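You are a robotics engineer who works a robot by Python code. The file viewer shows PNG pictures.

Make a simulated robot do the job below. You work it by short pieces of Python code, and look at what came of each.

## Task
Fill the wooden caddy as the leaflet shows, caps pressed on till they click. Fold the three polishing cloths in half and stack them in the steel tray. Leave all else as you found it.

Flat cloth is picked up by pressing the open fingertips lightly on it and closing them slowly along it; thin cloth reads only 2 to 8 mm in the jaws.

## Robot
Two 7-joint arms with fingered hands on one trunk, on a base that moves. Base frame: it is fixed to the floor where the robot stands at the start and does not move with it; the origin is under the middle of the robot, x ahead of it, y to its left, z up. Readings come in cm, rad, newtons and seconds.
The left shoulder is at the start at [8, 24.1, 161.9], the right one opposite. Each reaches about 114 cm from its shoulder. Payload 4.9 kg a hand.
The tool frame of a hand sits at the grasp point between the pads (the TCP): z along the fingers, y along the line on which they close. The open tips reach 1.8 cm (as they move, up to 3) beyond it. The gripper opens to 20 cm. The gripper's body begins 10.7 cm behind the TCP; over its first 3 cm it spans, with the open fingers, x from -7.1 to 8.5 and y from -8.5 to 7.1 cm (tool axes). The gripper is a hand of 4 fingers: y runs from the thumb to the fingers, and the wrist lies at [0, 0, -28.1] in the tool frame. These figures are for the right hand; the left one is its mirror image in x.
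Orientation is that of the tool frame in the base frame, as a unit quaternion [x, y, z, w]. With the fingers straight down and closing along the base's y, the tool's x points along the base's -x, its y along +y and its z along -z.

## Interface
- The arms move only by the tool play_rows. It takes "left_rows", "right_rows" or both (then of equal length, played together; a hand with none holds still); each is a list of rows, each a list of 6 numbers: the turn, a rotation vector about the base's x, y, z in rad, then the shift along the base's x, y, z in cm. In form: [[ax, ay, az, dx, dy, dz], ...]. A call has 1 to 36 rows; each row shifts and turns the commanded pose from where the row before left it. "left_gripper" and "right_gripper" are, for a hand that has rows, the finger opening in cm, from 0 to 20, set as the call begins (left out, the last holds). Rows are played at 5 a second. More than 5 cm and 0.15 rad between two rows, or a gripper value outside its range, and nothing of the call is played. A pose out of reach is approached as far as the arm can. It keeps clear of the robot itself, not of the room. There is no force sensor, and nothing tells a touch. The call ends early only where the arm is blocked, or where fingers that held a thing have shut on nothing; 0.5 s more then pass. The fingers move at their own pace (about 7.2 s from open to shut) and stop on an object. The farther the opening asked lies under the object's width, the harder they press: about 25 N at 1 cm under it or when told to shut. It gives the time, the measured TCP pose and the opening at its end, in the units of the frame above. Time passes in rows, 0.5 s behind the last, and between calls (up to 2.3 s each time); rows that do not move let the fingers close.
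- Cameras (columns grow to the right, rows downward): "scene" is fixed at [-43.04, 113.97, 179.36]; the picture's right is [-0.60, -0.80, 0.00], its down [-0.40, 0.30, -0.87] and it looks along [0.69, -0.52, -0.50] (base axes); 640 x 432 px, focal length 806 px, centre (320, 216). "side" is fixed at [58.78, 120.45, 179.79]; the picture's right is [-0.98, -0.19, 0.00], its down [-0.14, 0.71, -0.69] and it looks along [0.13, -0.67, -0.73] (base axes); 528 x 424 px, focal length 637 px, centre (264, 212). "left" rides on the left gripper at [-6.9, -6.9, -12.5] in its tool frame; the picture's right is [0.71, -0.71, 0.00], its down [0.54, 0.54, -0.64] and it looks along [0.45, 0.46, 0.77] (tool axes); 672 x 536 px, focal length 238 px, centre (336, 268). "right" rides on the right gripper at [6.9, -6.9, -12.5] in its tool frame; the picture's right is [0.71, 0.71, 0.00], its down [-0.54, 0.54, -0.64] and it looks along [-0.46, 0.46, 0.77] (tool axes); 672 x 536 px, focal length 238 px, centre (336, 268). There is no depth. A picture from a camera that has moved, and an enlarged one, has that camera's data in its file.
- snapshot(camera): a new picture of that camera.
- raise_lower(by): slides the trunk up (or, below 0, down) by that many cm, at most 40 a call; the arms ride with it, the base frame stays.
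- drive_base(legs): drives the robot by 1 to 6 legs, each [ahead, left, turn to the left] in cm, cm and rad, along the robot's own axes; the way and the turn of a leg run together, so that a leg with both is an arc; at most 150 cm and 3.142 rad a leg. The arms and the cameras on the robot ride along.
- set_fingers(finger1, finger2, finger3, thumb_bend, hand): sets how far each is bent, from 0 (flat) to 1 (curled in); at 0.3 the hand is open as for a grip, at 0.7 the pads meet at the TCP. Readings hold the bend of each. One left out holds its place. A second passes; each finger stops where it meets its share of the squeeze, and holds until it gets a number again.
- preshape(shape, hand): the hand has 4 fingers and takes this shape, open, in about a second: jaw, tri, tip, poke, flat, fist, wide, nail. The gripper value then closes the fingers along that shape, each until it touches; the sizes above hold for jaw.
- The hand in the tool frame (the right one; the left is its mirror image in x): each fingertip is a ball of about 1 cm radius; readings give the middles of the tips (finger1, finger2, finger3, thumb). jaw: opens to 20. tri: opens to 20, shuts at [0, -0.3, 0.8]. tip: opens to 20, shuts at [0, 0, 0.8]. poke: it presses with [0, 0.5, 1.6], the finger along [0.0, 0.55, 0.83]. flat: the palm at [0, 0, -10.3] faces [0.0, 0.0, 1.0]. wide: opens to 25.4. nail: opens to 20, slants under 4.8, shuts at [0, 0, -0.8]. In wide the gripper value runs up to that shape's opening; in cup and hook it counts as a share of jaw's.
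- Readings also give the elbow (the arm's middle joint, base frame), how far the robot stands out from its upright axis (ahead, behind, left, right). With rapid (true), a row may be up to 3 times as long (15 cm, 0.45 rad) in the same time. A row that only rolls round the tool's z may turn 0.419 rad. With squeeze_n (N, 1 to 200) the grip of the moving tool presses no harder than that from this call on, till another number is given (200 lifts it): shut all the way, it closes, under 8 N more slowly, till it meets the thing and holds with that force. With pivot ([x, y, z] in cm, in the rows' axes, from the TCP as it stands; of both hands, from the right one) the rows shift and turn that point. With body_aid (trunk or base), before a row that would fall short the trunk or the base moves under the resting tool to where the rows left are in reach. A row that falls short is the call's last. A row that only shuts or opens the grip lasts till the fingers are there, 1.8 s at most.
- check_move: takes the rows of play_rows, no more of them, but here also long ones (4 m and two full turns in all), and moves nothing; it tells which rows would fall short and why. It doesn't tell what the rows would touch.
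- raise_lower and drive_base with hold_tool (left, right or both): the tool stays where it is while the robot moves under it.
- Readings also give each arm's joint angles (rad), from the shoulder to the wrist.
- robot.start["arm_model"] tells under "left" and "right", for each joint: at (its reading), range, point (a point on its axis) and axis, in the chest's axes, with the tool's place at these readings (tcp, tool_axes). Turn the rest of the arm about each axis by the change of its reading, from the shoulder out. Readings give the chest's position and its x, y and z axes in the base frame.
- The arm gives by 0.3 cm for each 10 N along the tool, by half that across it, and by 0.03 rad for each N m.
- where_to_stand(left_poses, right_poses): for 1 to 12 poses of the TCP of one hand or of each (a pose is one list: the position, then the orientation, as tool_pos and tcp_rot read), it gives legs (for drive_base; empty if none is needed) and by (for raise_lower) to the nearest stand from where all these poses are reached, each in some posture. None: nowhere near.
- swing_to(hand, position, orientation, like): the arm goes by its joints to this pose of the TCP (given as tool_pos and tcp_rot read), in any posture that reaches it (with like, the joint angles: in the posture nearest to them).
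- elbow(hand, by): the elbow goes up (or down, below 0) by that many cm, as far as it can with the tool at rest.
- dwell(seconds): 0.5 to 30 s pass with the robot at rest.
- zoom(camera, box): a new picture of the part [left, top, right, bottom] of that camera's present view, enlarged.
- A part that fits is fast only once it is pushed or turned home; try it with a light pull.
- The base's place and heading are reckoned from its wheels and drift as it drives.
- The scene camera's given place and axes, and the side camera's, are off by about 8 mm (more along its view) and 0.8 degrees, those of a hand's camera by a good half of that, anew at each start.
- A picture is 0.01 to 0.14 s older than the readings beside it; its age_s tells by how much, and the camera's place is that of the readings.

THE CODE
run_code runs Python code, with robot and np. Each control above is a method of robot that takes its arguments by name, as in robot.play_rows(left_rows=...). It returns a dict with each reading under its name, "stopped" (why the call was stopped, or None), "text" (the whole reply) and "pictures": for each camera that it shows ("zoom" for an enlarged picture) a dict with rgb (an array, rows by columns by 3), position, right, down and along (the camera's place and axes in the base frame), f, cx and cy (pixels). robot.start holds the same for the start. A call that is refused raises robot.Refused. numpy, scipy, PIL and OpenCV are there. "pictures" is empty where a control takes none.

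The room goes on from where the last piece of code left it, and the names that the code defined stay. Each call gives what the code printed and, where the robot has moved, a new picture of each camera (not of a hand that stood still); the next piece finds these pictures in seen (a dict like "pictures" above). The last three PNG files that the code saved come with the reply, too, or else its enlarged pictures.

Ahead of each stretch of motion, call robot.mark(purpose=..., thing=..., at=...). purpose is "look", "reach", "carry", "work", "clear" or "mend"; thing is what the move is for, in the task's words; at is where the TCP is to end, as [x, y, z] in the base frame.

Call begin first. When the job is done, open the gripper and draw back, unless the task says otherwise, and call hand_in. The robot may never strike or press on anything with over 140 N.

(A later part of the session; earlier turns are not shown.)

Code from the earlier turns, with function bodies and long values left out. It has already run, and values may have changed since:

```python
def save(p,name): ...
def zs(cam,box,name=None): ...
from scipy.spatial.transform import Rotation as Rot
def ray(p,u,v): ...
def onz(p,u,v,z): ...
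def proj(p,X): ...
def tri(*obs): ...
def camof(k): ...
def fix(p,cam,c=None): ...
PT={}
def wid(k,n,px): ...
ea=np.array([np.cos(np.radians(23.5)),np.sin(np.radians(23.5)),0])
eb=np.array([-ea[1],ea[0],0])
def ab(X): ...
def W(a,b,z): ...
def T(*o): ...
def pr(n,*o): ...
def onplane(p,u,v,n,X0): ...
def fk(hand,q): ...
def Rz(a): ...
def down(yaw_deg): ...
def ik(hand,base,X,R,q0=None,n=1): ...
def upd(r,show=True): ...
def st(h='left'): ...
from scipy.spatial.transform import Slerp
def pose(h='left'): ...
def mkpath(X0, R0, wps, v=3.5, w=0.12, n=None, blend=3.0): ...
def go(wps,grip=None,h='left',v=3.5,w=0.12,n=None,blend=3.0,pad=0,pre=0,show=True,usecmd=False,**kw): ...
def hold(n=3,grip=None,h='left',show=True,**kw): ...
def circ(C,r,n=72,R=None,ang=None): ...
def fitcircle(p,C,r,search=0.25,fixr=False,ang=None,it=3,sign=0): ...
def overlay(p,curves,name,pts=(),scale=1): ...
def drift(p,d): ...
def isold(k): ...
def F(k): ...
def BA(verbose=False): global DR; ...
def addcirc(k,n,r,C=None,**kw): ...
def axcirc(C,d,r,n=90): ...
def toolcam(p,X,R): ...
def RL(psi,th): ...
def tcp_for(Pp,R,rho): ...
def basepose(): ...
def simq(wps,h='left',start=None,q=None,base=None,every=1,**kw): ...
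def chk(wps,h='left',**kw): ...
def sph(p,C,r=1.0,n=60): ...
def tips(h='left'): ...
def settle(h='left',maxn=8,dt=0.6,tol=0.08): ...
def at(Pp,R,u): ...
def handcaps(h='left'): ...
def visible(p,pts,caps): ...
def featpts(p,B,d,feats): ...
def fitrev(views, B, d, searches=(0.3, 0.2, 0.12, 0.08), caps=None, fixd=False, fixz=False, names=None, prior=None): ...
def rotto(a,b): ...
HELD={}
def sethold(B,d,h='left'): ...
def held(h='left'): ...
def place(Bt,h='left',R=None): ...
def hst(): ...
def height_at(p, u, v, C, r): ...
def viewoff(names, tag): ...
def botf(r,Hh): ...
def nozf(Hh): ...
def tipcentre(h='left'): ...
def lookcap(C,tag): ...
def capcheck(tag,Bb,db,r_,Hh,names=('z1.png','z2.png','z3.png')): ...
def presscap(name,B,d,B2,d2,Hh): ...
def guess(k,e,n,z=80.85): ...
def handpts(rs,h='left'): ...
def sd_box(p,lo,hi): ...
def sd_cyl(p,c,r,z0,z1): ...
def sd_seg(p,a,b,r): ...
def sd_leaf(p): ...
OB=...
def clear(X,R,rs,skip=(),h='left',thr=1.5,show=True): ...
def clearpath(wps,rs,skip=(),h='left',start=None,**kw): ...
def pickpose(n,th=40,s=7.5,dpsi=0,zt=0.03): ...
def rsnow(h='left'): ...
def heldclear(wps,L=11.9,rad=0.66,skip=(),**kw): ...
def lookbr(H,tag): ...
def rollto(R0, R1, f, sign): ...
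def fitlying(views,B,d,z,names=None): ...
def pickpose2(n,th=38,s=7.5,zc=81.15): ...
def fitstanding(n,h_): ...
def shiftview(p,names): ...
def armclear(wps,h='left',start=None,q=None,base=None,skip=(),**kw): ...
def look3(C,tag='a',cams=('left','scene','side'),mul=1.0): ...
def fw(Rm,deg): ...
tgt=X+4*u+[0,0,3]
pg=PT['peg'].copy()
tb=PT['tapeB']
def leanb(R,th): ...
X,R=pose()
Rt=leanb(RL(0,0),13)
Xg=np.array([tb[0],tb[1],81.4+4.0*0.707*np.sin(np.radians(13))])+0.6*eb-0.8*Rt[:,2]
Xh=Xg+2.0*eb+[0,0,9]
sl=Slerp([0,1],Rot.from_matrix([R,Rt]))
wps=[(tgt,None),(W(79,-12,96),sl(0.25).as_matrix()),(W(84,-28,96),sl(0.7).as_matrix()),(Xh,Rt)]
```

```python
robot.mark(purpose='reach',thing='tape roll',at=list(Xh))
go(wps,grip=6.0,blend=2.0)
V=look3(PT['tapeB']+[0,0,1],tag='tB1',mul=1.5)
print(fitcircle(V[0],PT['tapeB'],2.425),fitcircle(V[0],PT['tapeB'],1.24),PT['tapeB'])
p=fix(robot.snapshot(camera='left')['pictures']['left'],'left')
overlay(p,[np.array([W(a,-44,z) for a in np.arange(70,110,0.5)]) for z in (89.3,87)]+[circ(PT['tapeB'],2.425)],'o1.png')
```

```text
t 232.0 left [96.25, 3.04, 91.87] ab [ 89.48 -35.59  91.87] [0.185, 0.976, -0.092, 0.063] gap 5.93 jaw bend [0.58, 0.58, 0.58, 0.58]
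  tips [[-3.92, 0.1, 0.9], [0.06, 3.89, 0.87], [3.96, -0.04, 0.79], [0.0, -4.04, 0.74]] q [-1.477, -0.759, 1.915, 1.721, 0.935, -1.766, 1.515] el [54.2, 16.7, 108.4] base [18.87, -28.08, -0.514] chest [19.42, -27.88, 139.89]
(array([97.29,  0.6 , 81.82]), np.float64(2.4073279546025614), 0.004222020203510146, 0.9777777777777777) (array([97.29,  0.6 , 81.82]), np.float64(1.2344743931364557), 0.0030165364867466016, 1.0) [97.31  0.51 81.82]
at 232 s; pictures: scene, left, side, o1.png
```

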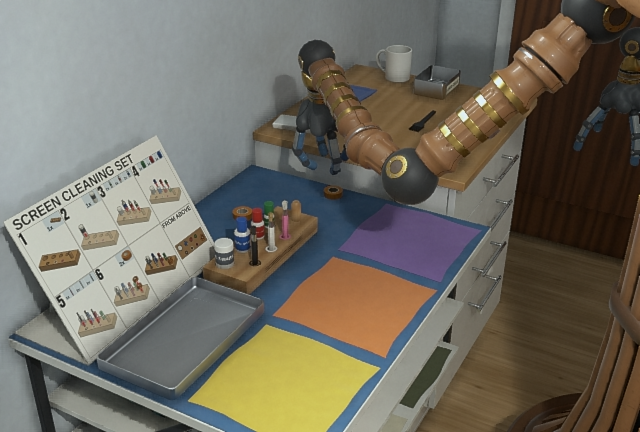

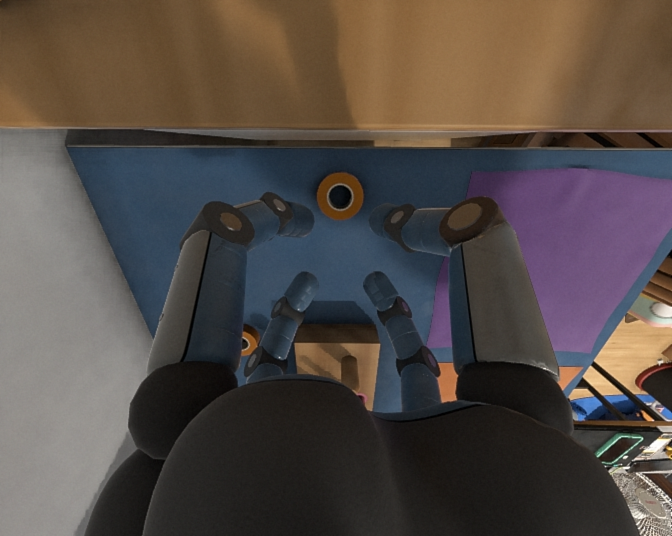

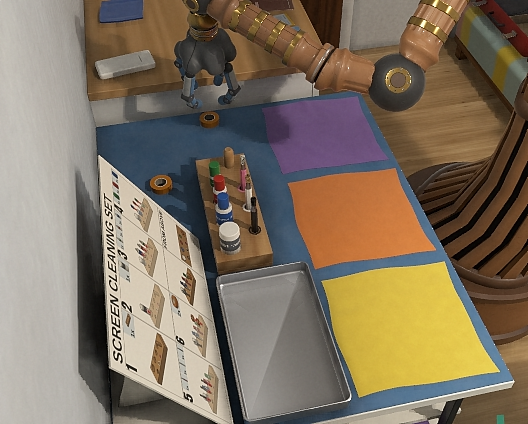

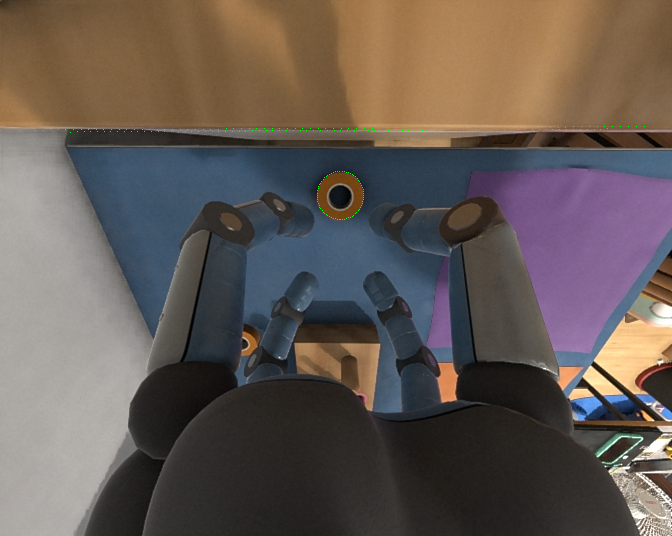

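```python
tb=PT['tapeB']=np.array([97.29,0.6,81.82])
def tpose(th,dl,z0=81.42,psi=0,rs=3.96):
    R=leanb(RL(psi,0),th);return (np.array([tb[0],tb[1],z0+rs*0.707*np.sin(np.radians(th))])+dl*eb-0.8*R[:,2],R)
w1=[tpose(13,0.55)];w2=[tpose(7,1.25),tpose(0,2.0)]
clearpath(w1+w2,[3.96]*4,v=1.0,w=0.06,blend=0.2);chk(w1+w2)
robot.mark(purpose='reach',thing='tape roll',at=list(w2[-1][0]))
go(w1,v=2.5)
V=look3(tb+[0,0,2],tag='tB2',mul=1.7)
```

```text
clearance 16 rows {'chest': (0.75, 3, 13), 'tapeB': (-0.63, 0, 15), 'table': (0.1, 0, 11)}
every row is in reach
left fingertips at the last pose, as now bent (base frame): [[100.1, 1.0, 81.3], [97.9, 6.0, 81.4], [92.7, 3.9, 81.4], [95.0, -1.3, 81.4]]
t 233.6 left [96.96, 1.29, 82.87] ab [ 89.43 -37.48  82.87] [0.186, 0.976, -0.095, 0.064] gap 5.93 jaw bend [0.58, 0.58, 0.58, 0.58]
  tips [[-3.92, 0.1, 0.9], [0.06, 3.89, 0.87], [3.91, 0.0, 0.86], [0.0, -4.04, 0.74]] q [-1.489, -0.677, 1.85, 1.593, 0.845, -1.621, 1.442] el [53.4, 13.9, 105.8] base [18.87, -28.08, -0.514] chest [19.4, -27.92, 139.89]
at 234 s; pictures: scene, left, side, 608_zoom.png, 610_zoom.png, 612_zoom.png
```

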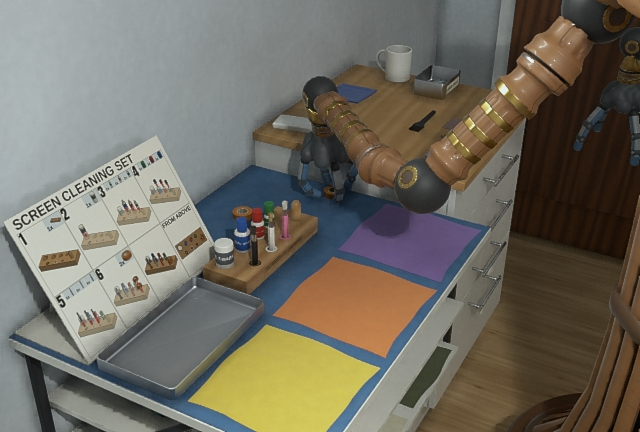

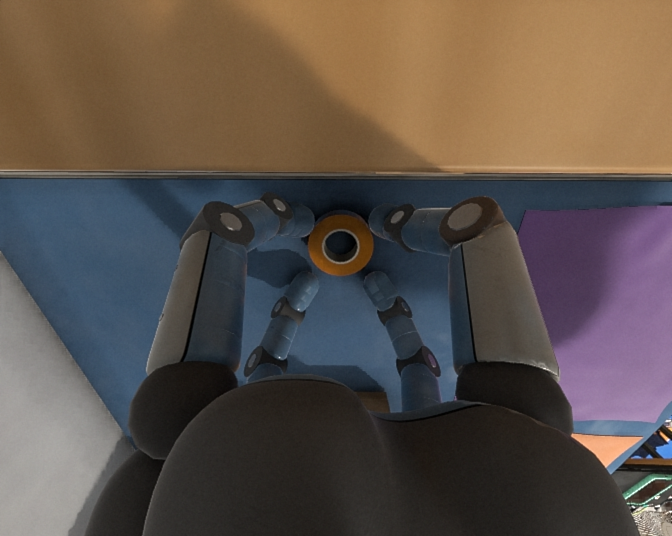

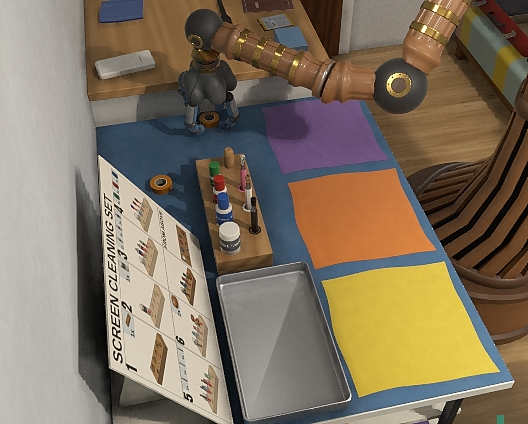

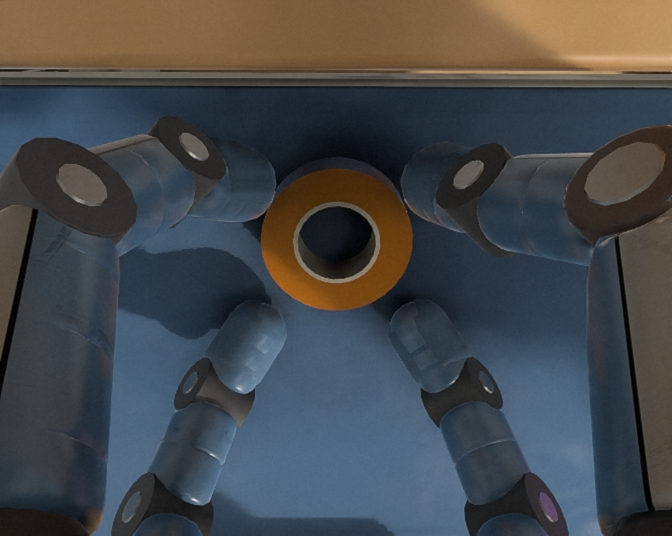

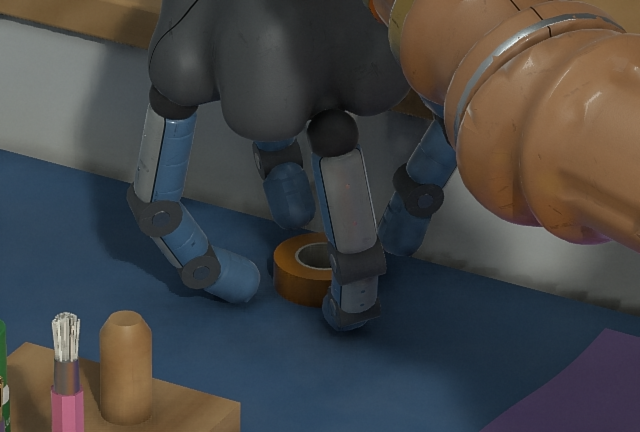

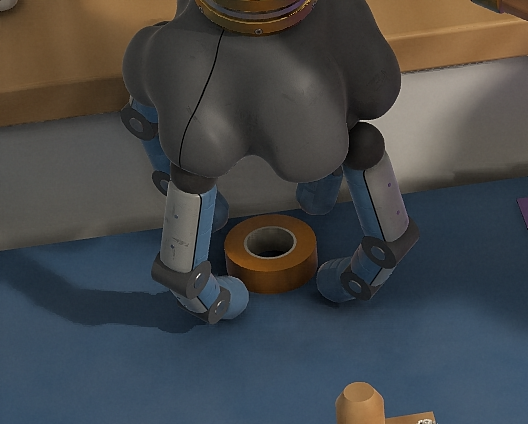

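```python
w2=[tpose(7,1.15,z0=81.38),tpose(0,2.0,z0=81.38)]
go(w2,v=0.8,w=0.06,blend=0.2)
V=look3(tb+[0,0,2]+2*eb,tag='tB3',mul=1.7)
X,R=pose()
c=fitcircle(V[0],tb+1.1*eb,1.235,search=0.5);print(c,ab(c[0]),ab(X+R@tipcentre()))
```

```text
t 235.3 left [96.53, 2.36, 82.24] ab [ 89.46 -36.33  82.24] [0.187, 0.982, -0.002, 0.001] gap 6.08 jaw bend [0.58, 0.58, 0.58, 0.58]
  tips [[-4.0, 0.05, 0.83], [-0.03, 4.03, 0.78], [3.9, 0.03, 0.78], [0.0, -4.04, 0.74]] q [-1.571, -0.744, 1.789, 1.571, 0.735, -1.712, 1.546] el [56.4, 14.2, 107.6] base [18.87, -28.08, -0.514] chest [19.41, -27.95, 139.88]
(array([96.95,  1.39, 81.82]), np.float64(1.2340287607653604), 0.003475308575400571, 1.0) [ 89.47 -37.38  81.82] [ 89.5  -36.37  81.46]
at 235 s; pictures: scene, left, side, 616_zoom.png, 618_zoom.png, 620_zoom.png
```

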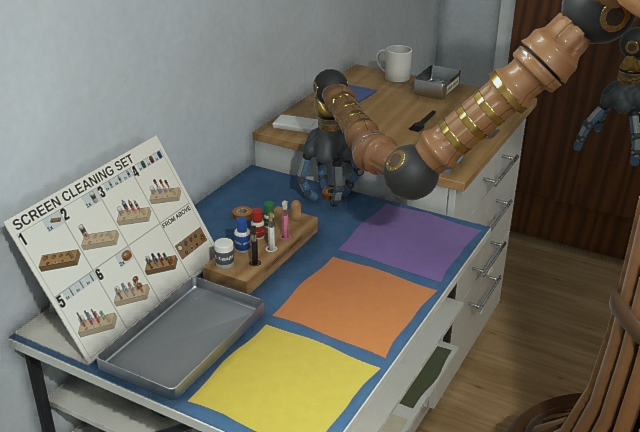

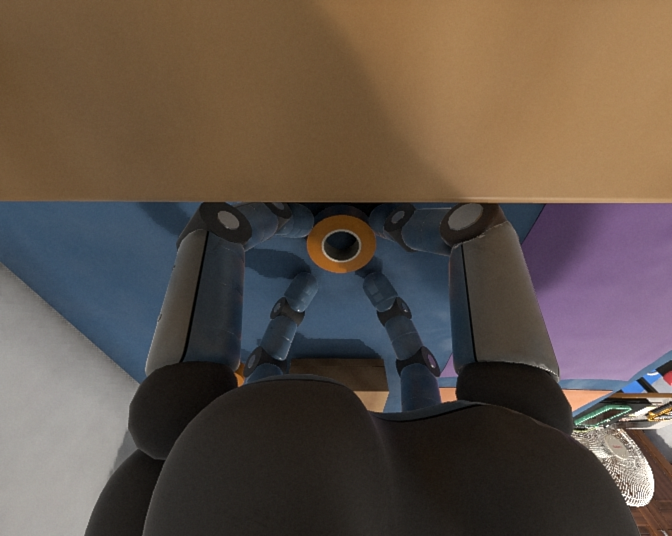

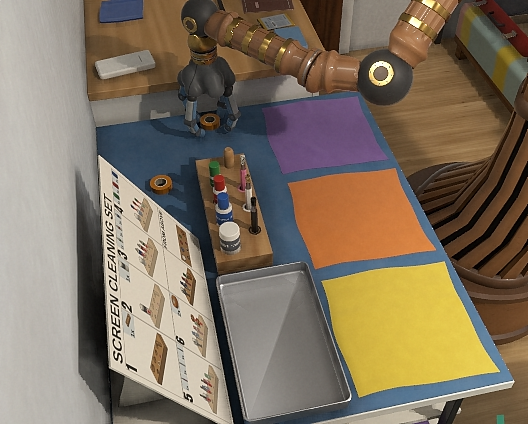

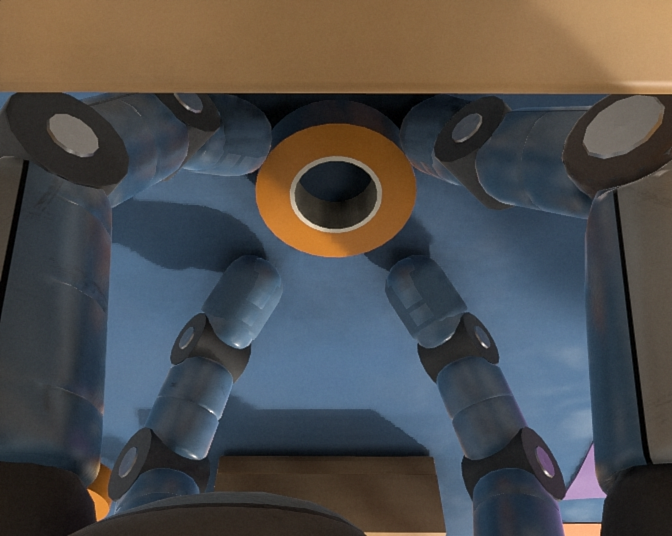

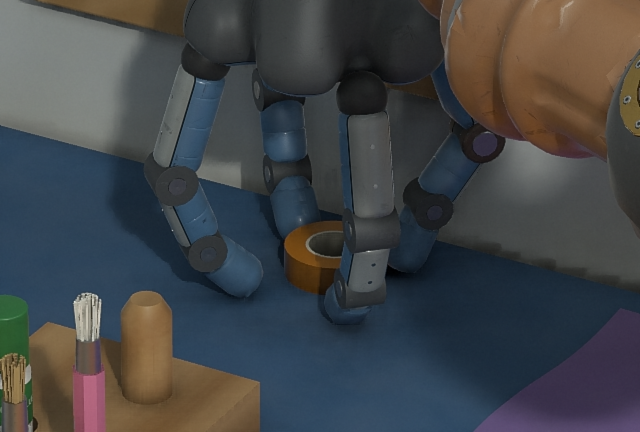

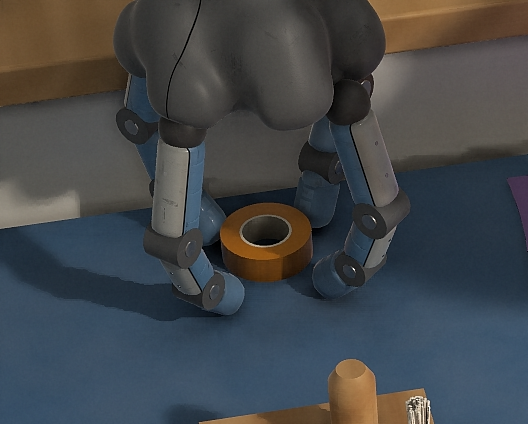

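```python
robot.mark(purpose='work',thing='tape roll',at=list(pose()[0]))
hold(1,grip=0,squeeze_n=15)
V=look3(tb+[0,0,2]+2*eb,tag='tB4',mul=1.7)
X,R=pose()
c=fitcircle(V[0],tb+1.6*eb,1.235,search=0.5);print(c,ab(c[0]),ab(X+R@tipcentre()))
```

```text
t 237.3 left [96.47, 2.38, 82.2] ab [ 89.42 -36.28  82.2 ] [0.187, 0.982, 0.0, 0.001] gap 4.71 jaw bend [0.6, 0.66, 0.66, 0.58]
  tips [[-3.71, -0.06, 0.7], [0.05, 2.08, 0.7], [2.16, 0.01, 0.61], [0.01, -3.72, 0.73]] q [-1.571, -0.744, 1.785, 1.573, 0.731, -1.712, 1.548] el [56.4, 14.2, 107.6] base [18.88, -28.08, -0.514] chest [19.38, -27.94, 139.88]
(array([96.73,  1.87, 81.82]), np.float64(0.8231229953393359), 0.05072075707602519, 0.36666666666666664) [ 89.45 -36.85  81.82] [ 89.39 -37.41  81.52]
at 237 s; pictures: scene, left, side, 624_zoom.png, 626_zoom.png, 628_zoom.png
```

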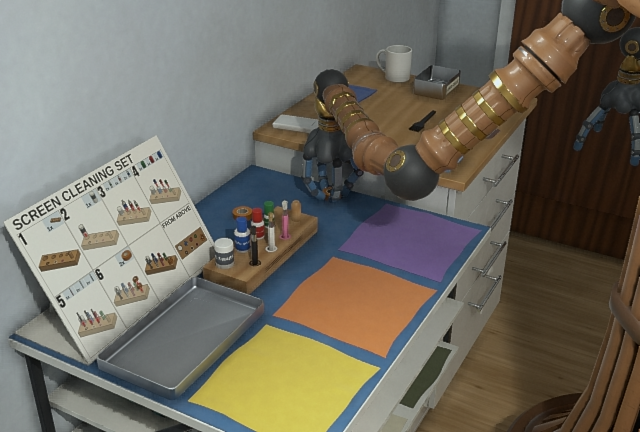

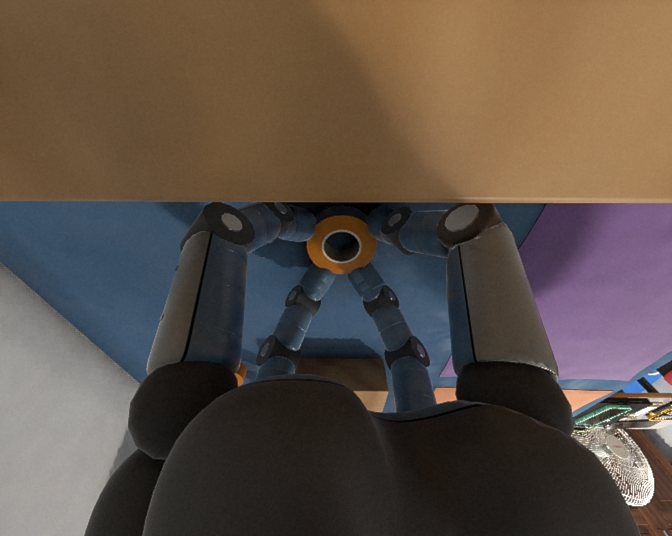

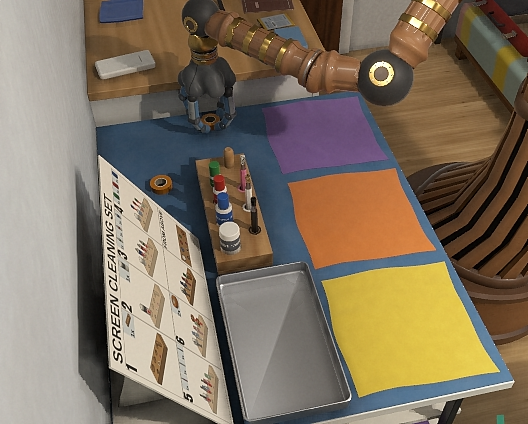

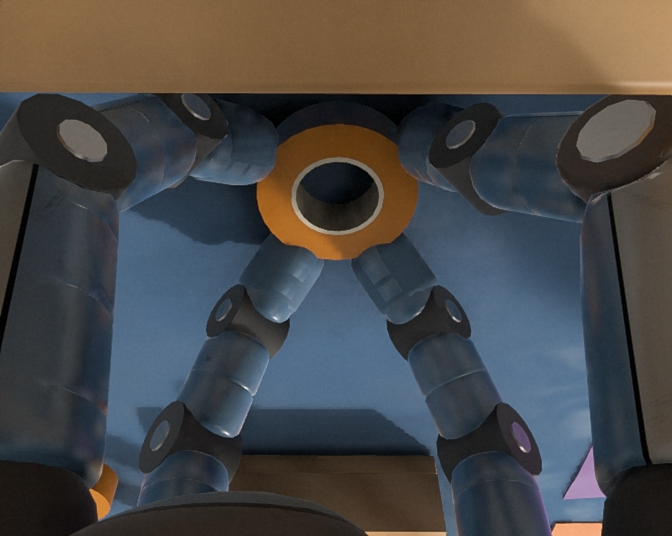

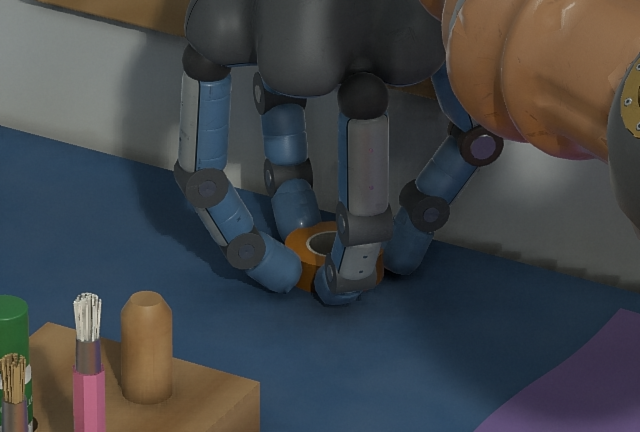

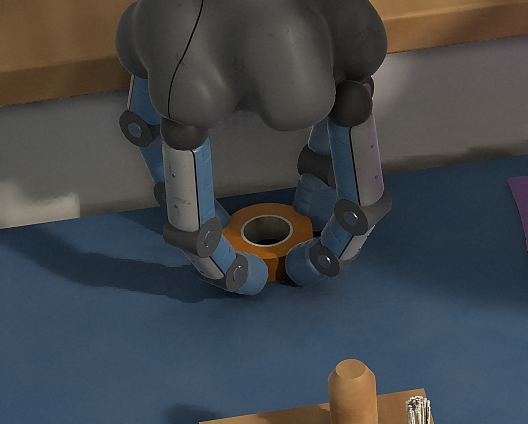

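```python
c=fitcircle(V[0],tb+0.9*eb,1.235,search=0.25);print(c,ab(c[0]))
sethold(c[0]-[0,0,1.5],np.array([0,0,1.]))
print(HELD)
rs=rsnow();print(rs)
def tplace(psi,z,C=pg):
    R=RL(psi,0);return place([C[0],C[1],z],R=R)
for psi in list(range(-70,-35,4))+list(range(20,52,3)):
    o={}
    for z in (84.35,85.85,87):
        for k,v in clear(*tplace(psi,z),np.array(rs)+0.3,skip=('caddy','tapeA','tapeB','peg','table'),thr=2,show=False).items(): o[k]=min(o.get(k,9),v[0])
    print(psi,o)
```

```text
(array([96.87,  1.43, 81.82]), np.float64(1.248549009014415), 0.004461569028534118, 1.0) [ 89.4  -37.31  81.82]
{'B': array([-0.71, -0.73,  1.88]), 'd': array([-0.,  0., -1.])}
[3.710485143481914, 2.080600874747485, 2.160023148024113, 3.7200134408359333]
-70 {'red': 1.25, 'green': -1.95}
-66 {'red': 1.24, 'green': -1.5}
-62 {'red': 1.12, 'green': -1.06}
-58 {'red': 1.12, 'green': -0.64}
-54 {'red': 1.05, 'green': -0.23, 'in_pink': 1.68}
-50 {'red': 1.12, 'green': 0.17, 'in_pink': 1.16}
-46 {'red': 1.38, 'green': 0.55, 'in_pink': 0.63}
-42 {'red': 1.78, 'green': 0.91, 'in_pink': 0.1}
-38 {'green': 1.28, 'in_pink': -0.41}
20 {'red': 1.15, 'green': -0.49}
23 {'red': 1.2, 'green': -0.16, 'in_pink': 1.88}
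26 {'red': 1.27, 'green': 0.17, 'in_pink': 1.5}
29 {'red': 1.28, 'green': 0.5, 'in_pink': 1.12}
32 {'red': 1.4, 'green': 0.81, 'in_pink': 0.74}
35 {'red': 1.6, 'green': 1.12, 'in_pink': 0.35}
38 {'red': 1.88, 'green': 1.43, 'in_pink': -0.04}
41 {'green': 1.72, 'in_pink': -0.42}
44 {'in_pink': -0.8}
47 {'in_pink': -1.14}
50 {'green': 1.81, 'in_pink': -1.4}
at 237 s; pictures: none, as the robot has not moved
```

```python
X,R=pose()
dr=np.cos(np.radians(77))*ea+np.sin(np.radians(77))*eb
Xe,Re=tplace(31.5,89.6)
wps=[(X+[0,0,3]+0.8*eb,None),(X+[0,0,9.5]+4*eb,RL(8,0)),(Xe-5*dr+[0,0,1.5],Re),(Xe,Re)]
clearpath(wps,rs,skip=('tapeB',),v=3.0,blend=2.5);chk(wps);armclear(wps)
```

```text
clearance 11 rows {'table': (0.41, 0, 0), 'chest': (0.9, 3, 0), 'peg': (1.23, 0, 9), 'in_pink': (1.42, 3, 10), 'green': (2.0, 3, 10)}
every row is in reach
left fingertips at the last pose, as now bent (base frame): [[90.6, 20.5, 90.7], [86.5, 21.9, 90.7], [84.9, 19.5, 90.8], [87.6, 16.2, 90.6]]
10 rows; min [-1.56 -0.79  1.79  1.58  0.74 -1.96  1.55] max [-1.22 -0.74  1.9   1.81  0.79 -1.73  1.87] end [-1.22 -0.75  1.88  1.76  0.76 -1.92  1.8 ] err 0.00 elbow [ 47.06  19.35 108.1 ] forearm {}
at 237 s; pictures: scene, side
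```

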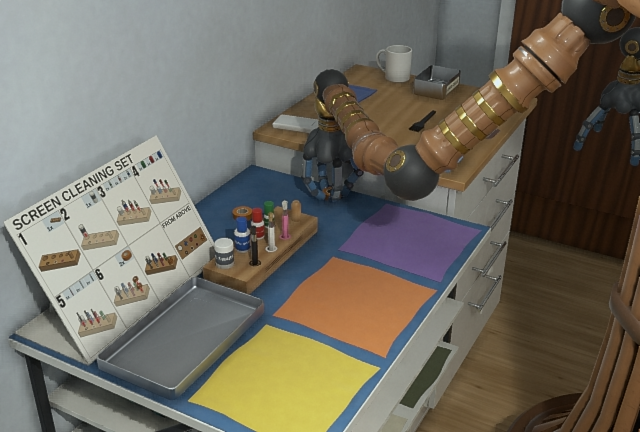

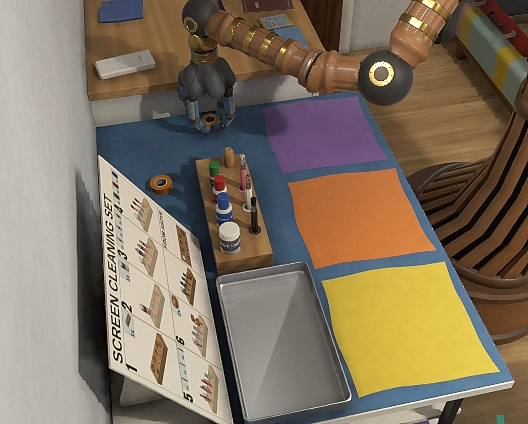

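```python
robot.mark(purpose='carry',thing='tape roll',at=list(Xe))
go(wps,v=2.6,blend=2.5)
V=look3(pg+[0,0,0],tag='tB5',mul=1.1)
Bh,dh=held()
c=fitcircle(V[0],Bh+1.5*dh,1.24,search=0.25);print(c,c[0]-pg)
c2=fitcircle(V[0],Bh+1.5*dh,2.42,search=0.25);print(c2)
tf=[('circ',1.5,1.24,'all'),('circ',1.5,1.43,'all'),('circ',1.5,2.41,'all'),('circ',0.0,2.41,'front')]
B,d=fitrev([(p,tf) for p in V],Bh,dh,searches=(0.12,0.08,0.06),caps=handcaps(),names=['o1.png','o2.png','o3.png'])
```

```text
t 240.5 left [87.03, 19.95, 91.36] ab [ 87.77 -16.41  91.36] [-0.085, 0.996, 0.001, 0.001] gap 4.75 jaw bend [0.6, 0.66, 0.66, 0.58]
  tips [[-3.71, -0.06, 0.7], [-0.07, 2.03, 0.69], [2.08, 0.06, 0.69], [0.01, -3.72, 0.73]] q [-1.182, -0.876, 1.74, 1.763, 0.894, -1.819, 1.906] el [46.0, 23.3, 111.9] base [18.87, -28.08, -0.514] chest [19.38, -27.82, 139.96]
(array([87.92, 19.34, 90.98]), np.float64(1.2542520388376672), 0.0037976306123991277, 1.0) [0.11 0.05 1.95]
(array([87.93, 19.33, 90.98]), np.float64(2.4266294267851762), 0.015015882682737125, 0.7333333333333333)
B [87.91 19.31 89.52] ab [ 88.32 -17.35  89.52] axis(ab) deg [ 1.16 -0.35] [(150, 0.014), (84, 0.019), (16, 0.02)]
at 240 s; pictures: scene, left, side, o1.png, o2.png, o3.png
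```

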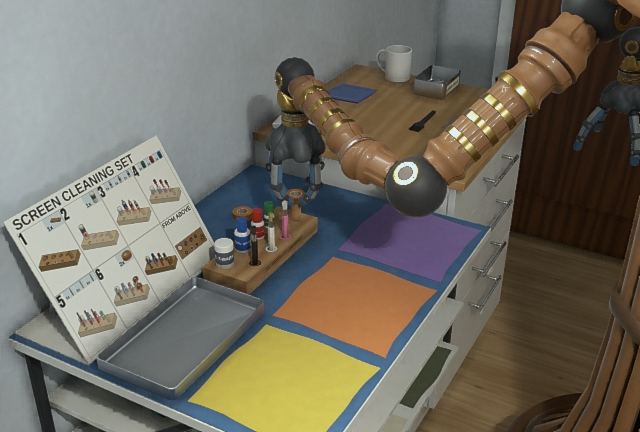

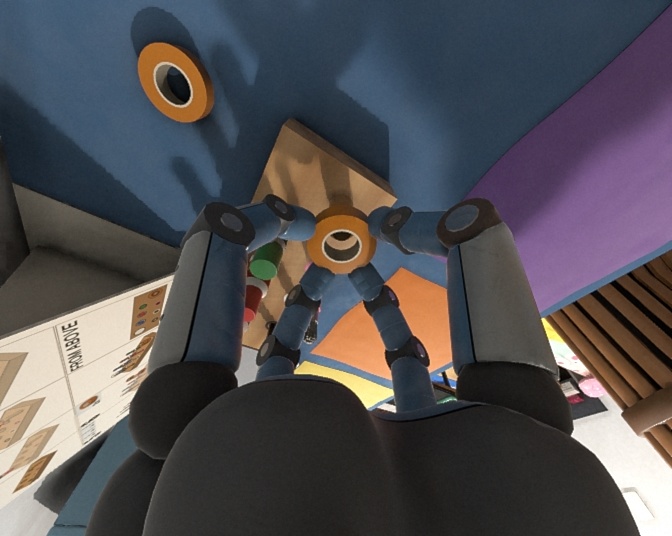

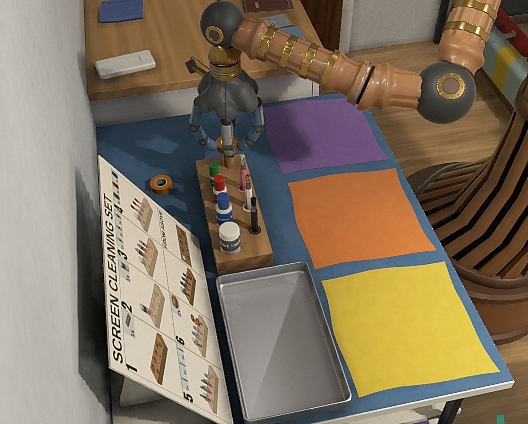

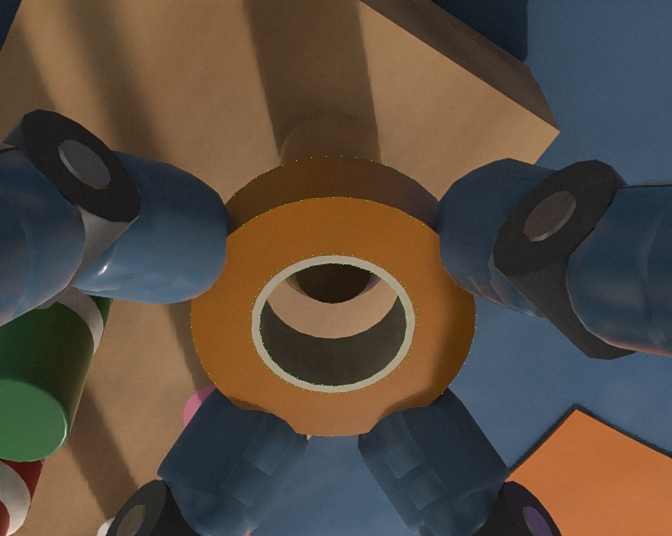

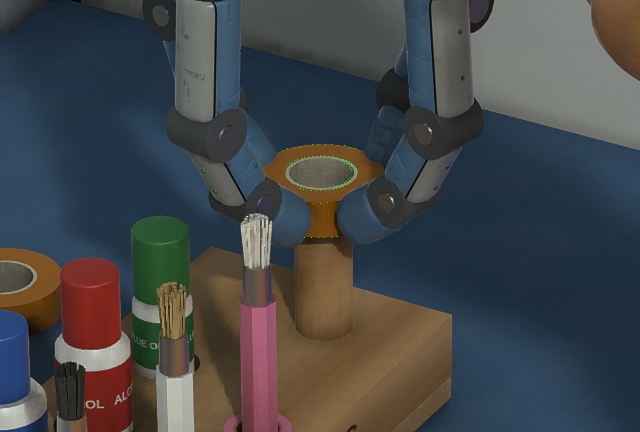

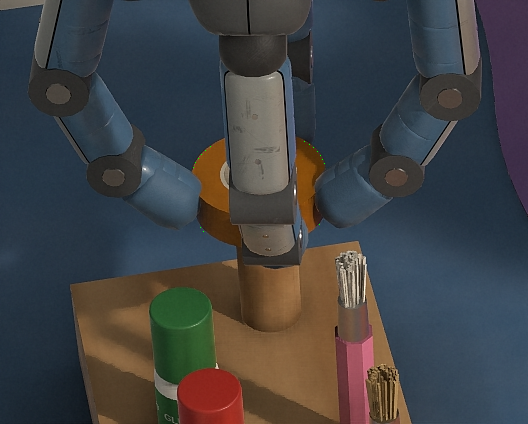

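```python
overlay(V[0],[circ(pg,0.7),circ(pg-[0,0,0.7],1.1),circ([pg[0],pg[1],84.33],1.1)],'o1.png')
overlay(V[1],[circ([pg[0],pg[1],84.33],1.1),circ([pg[0],pg[1],87.33],1.1)],'o2.png')
overlay(V[2],[circ([pg[0],pg[1],84.33],1.1),circ([pg[0],pg[1],87.33],1.1)],'o3.png')
pf=[('sil',0.2,3.5,1.1),('circ',0,1.1,'front')]
Bp,dp=fitrev([(p,pf) for p in V[1:]],[pg[0],pg[1],84.33],[0,0,1.],searches=(0.15,0.1,0.06),caps=handcaps(),fixd=True)
```

```text
B [87.82 19.27 84.28] ab [ 88.22 -17.35  84.28] axis(ab) deg [0. 0.] [(57, 0.019), (49, 0.01)]
at 240 s; pictures: o1.png, o2.png, o3.png
```

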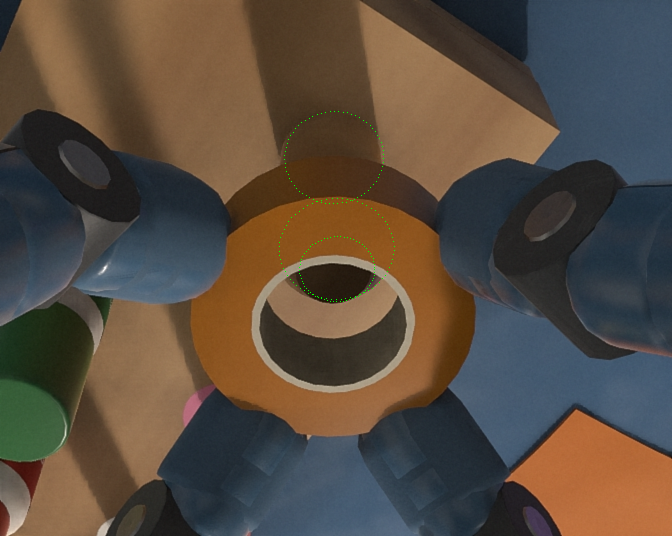

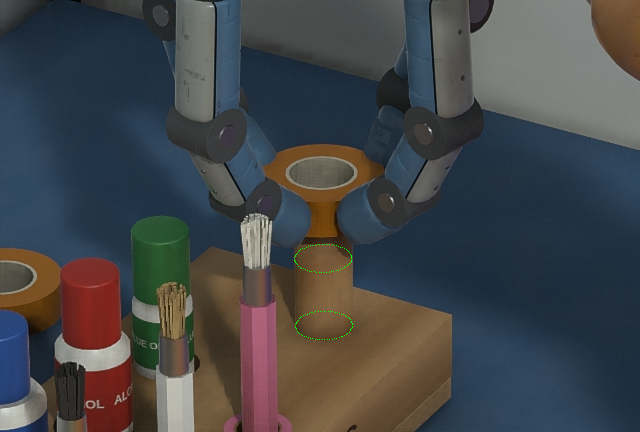

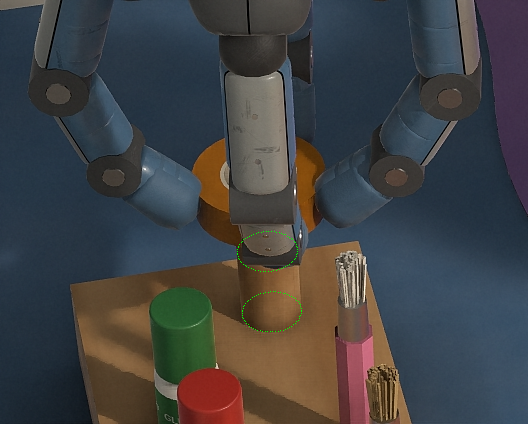

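```python
X,R=pose()
sh=np.array([pg[0]-B[0],pg[1]-B[1],0])*0.65
X1=X+sh+[0,0,-0.7];X2=X+sh+[0,0,84.42-B[2]]
clearpath([(X1,None),(X2,None)],rsnow(),skip=('tapeB',))
robot.mark(purpose='carry',thing='tape roll',at=list(X2))
go([(X1,None),(X2,None)],v=0.9,blend=0.2)
V=look3(pg+[0,0,-3],tag='tB6',mul=1.2)
sethold(B+(pose()[0]-X),d)
B2,d2=fitrev([(p,tf) for p in V],*held(),searches=(0.15,0.08,0.06),caps=handcaps())
```

```text
clearance 3 rows {'peg': (0.81, 0, 1), 'green': (0.74, 1, 2), 'in_pink': (0.82, 2, 1), 'caddy': (0.12, 0, 2), 'red': (1.5, 3, 2)}
t 242.5 left [86.99, 19.9, 86.3] ab [ 87.71 -16.44  86.3 ] [-0.085, 0.996, 0.002, 0.001] gap 4.71 jaw bend [0.6, 0.66, 0.66, 0.58]
  tips [[-3.71, -0.06, 0.7], [-0.07, 2.03, 0.69], [2.11, -0.09, 0.73], [0.01, -3.72, 0.73]] q [-1.166, -0.831, 1.688, 1.702, 0.838, -1.74, 1.869] el [45.4, 22.0, 110.2] base [18.87, -28.08, -0.514] chest [19.38, -27.82, 139.96]
B [87.9  19.27 84.49] ab [ 88.29 -17.37  84.49] axis(ab) deg [-1.13 -0.96] [(117, 0.016), (76, 0.017), (25, 0.01)]
at 242 s; pictures: scene, left, side, 642_zoom.png, 644_zoom.png, 646_zoom.png
```

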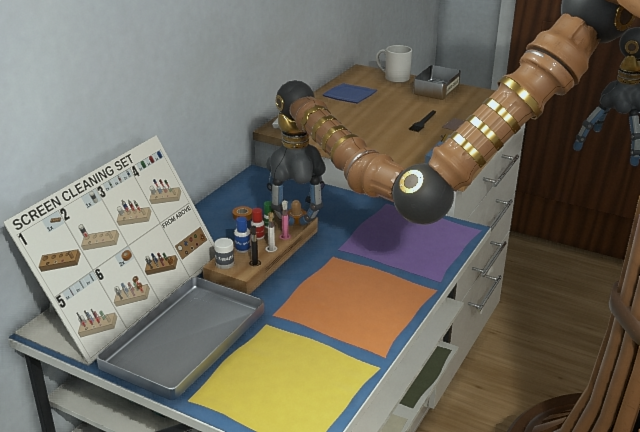

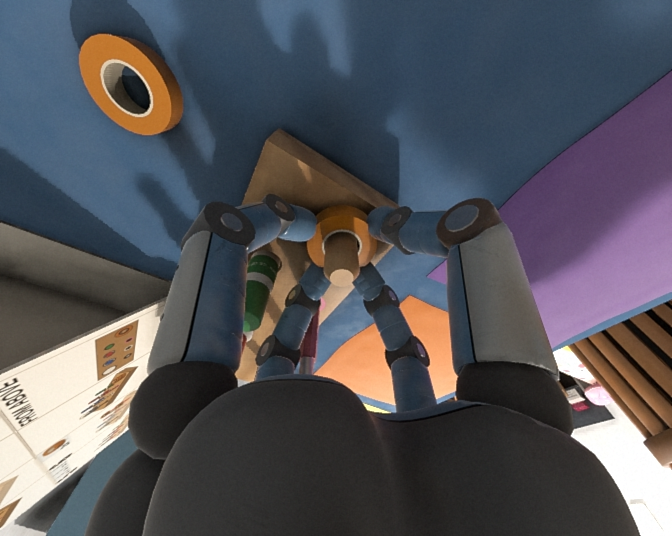

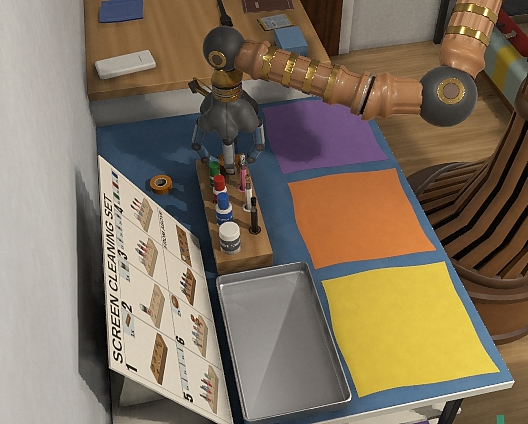

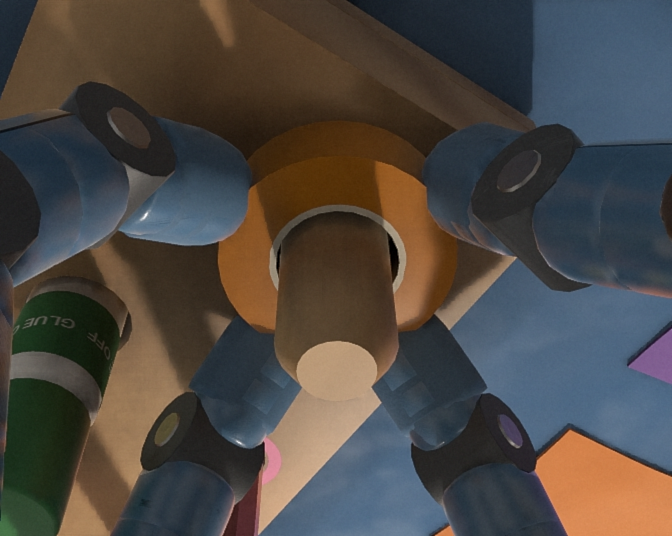

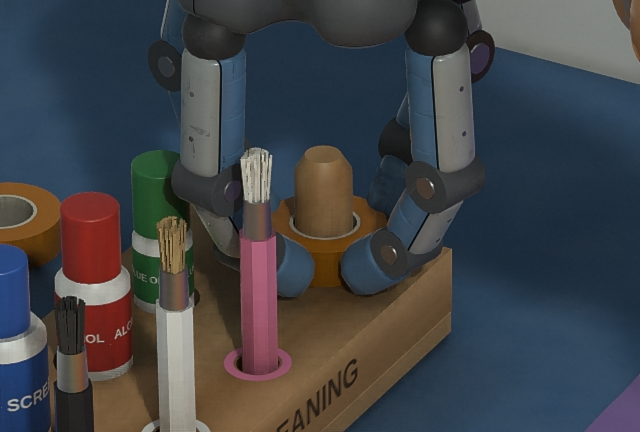

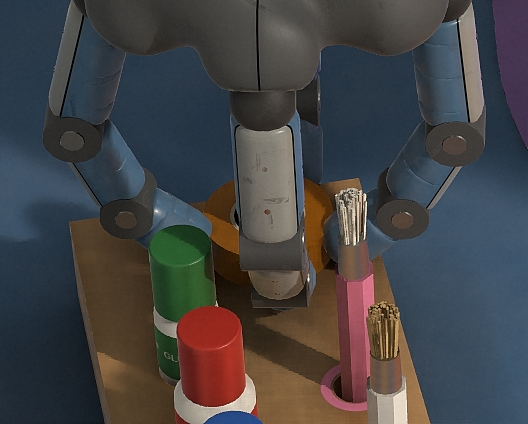

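```python
ta=PT['tapeA']
Vt=look3(ta,tag='tA0',cams=('left',))
print(fitcircle(Vt[0],ta,1.24),fitcircle(Vt[0],ta,2.42),ta)
X,R=pose()
clear(X,R,[4.1]*4,skip=('tapeB',))
Rt=RL(37,0);Xg=np.array([ta[0],ta[1],82.2])
wps=[(X+[0,0,5.5],None),(X+[0,0,7]-4*dr,None),(W(99,-21,93),Rt),(Xg+[0,0,7],Rt),(Xg,Rt)]
clearpath(wps,[4.1]*4,skip=('tapeB',),v=3.0,blend=2.0);chk(wps);armclear(wps)
```

```text
(array([102.38,  24.88,  81.81]), np.float64(1.2423060273580977), 0.002147741758849353, 1.0) (array([102.38,  24.88,  81.81]), np.float64(2.4134711119779624), 0.003264174191924152, 0.9777777777777777) [102.32  24.76  81.81]
{'caddy': (0.15, 0), 'peg': (1.32, 0), 'red': (0.65, 3), 'green': (0.76, 1), 'in_pink': (0.94, 1)}
clearance 14 rows {'caddy': (0.5, 0, 0), 'peg': (1.32, 0, 0), 'red': (0.71, 3, 0), 'green': (0.76, 1, 0), 'in_pink': (0.94, 1, 0), 'tapeA': (0.58, 0, 13), 'table': (0.08, 0, 13)}
every row is in reach
left fingertips at the last pose, as now bent (base frame): [[105.8, 25.7, 81.5], [101.7, 26.7, 81.5], [100.2, 24.1, 81.6], [103.2, 21.2, 81.5]]
13 rows; min [-1.62 -1.02  1.69  1.    0.85 -1.86  1.77] max [-1.17 -0.84  1.9   1.79  0.94 -1.49  1.98] end [-1.62 -0.98  1.88  1.    0.91 -1.49  1.77] err 0.00 elbow [ 61.69  18.73 116.14] forearm {}
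at 242 s; pictures: scene, side, 649_zoom.png
```

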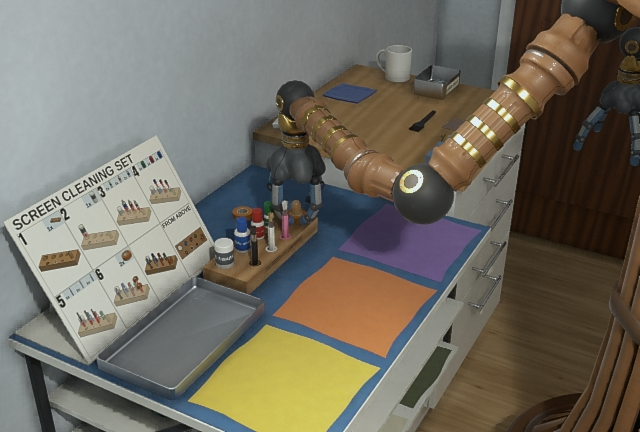

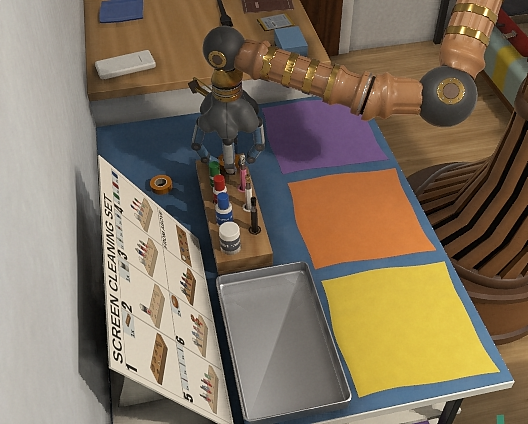

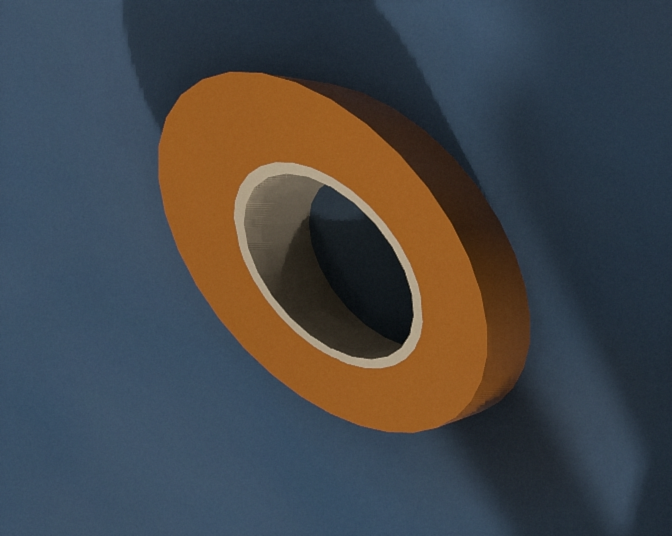

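```python
ta=PT['tapeA']=np.array([102.37,24.86,81.81]);Xg=np.array([ta[0],ta[1],82.2])
del OB['tapeB']
robot.mark(purpose='clear',thing='tape roll',at=list(X+[0,0,5.5]))
hold(1,grip=6.4)
X,R=pose()
wps=[(X+[0,0,5.5],None),(X+[0,0,7]-4*dr,None),(W(99,-21,93),Rt),(Xg+[0,0,7],Rt),(Xg,Rt)]
if min(rsnow())>3.9:
    robot.mark(purpose='reach',thing='tape roll',at=list(Xg))
    go(wps,v=2.8,blend=2.0)
    V=look3(ta,tag='tA1',mul=1.5)
    X,R=pose();c=fitcircle(V[0],ta,1.24);print(c,X+R@tipcentre())
```

```text
t 243.9 left [86.99, 19.9, 86.32] ab [ 87.71 -16.44  86.32] [-0.085, 0.996, 0.002, 0.001] gap 6.5 jaw bend [0.57, 0.57, 0.57, 0.57]
  tips [[-4.25, 0.02, 0.77], [-0.07, 4.18, 0.76], [4.11, 0.04, 0.84], [0.02, -4.23, 0.84]] q [-1.166, -0.831, 1.688, 1.702, 0.838, -1.74, 1.869] el [45.4, 22.0, 110.2] base [18.87, -28.08, -0.514] chest [19.37, -27.82, 139.96]
t 247.3 left [102.34, 24.94, 82.25] ab [103.8  -17.94  82.25] [-0.135, 0.991, 0.0, -0.003] gap 6.46 jaw bend [0.57, 0.57, 0.57, 0.57]
  tips [[-4.19, -0.02, 0.87], [-0.07, 4.18, 0.76], [4.22, -0.03, 0.81], [0.02, -4.23, 0.84]] q [-1.623, -0.984, 1.881, 1.012, 0.922, -1.496, 1.78] el [61.4, 19.2, 116.29] base [18.87, -28.08, -0.514] chest [19.46, -27.84, 139.97]
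(array([102.29,  24.82,  81.81]), np.float64(1.2358117895435086), 0.002718529076038534, 1.0) [102.33  24.91  81.43]
at 247 s; pictures: scene, left, side, 655_zoom.png, 657_zoom.png, 659_zoom.png
```

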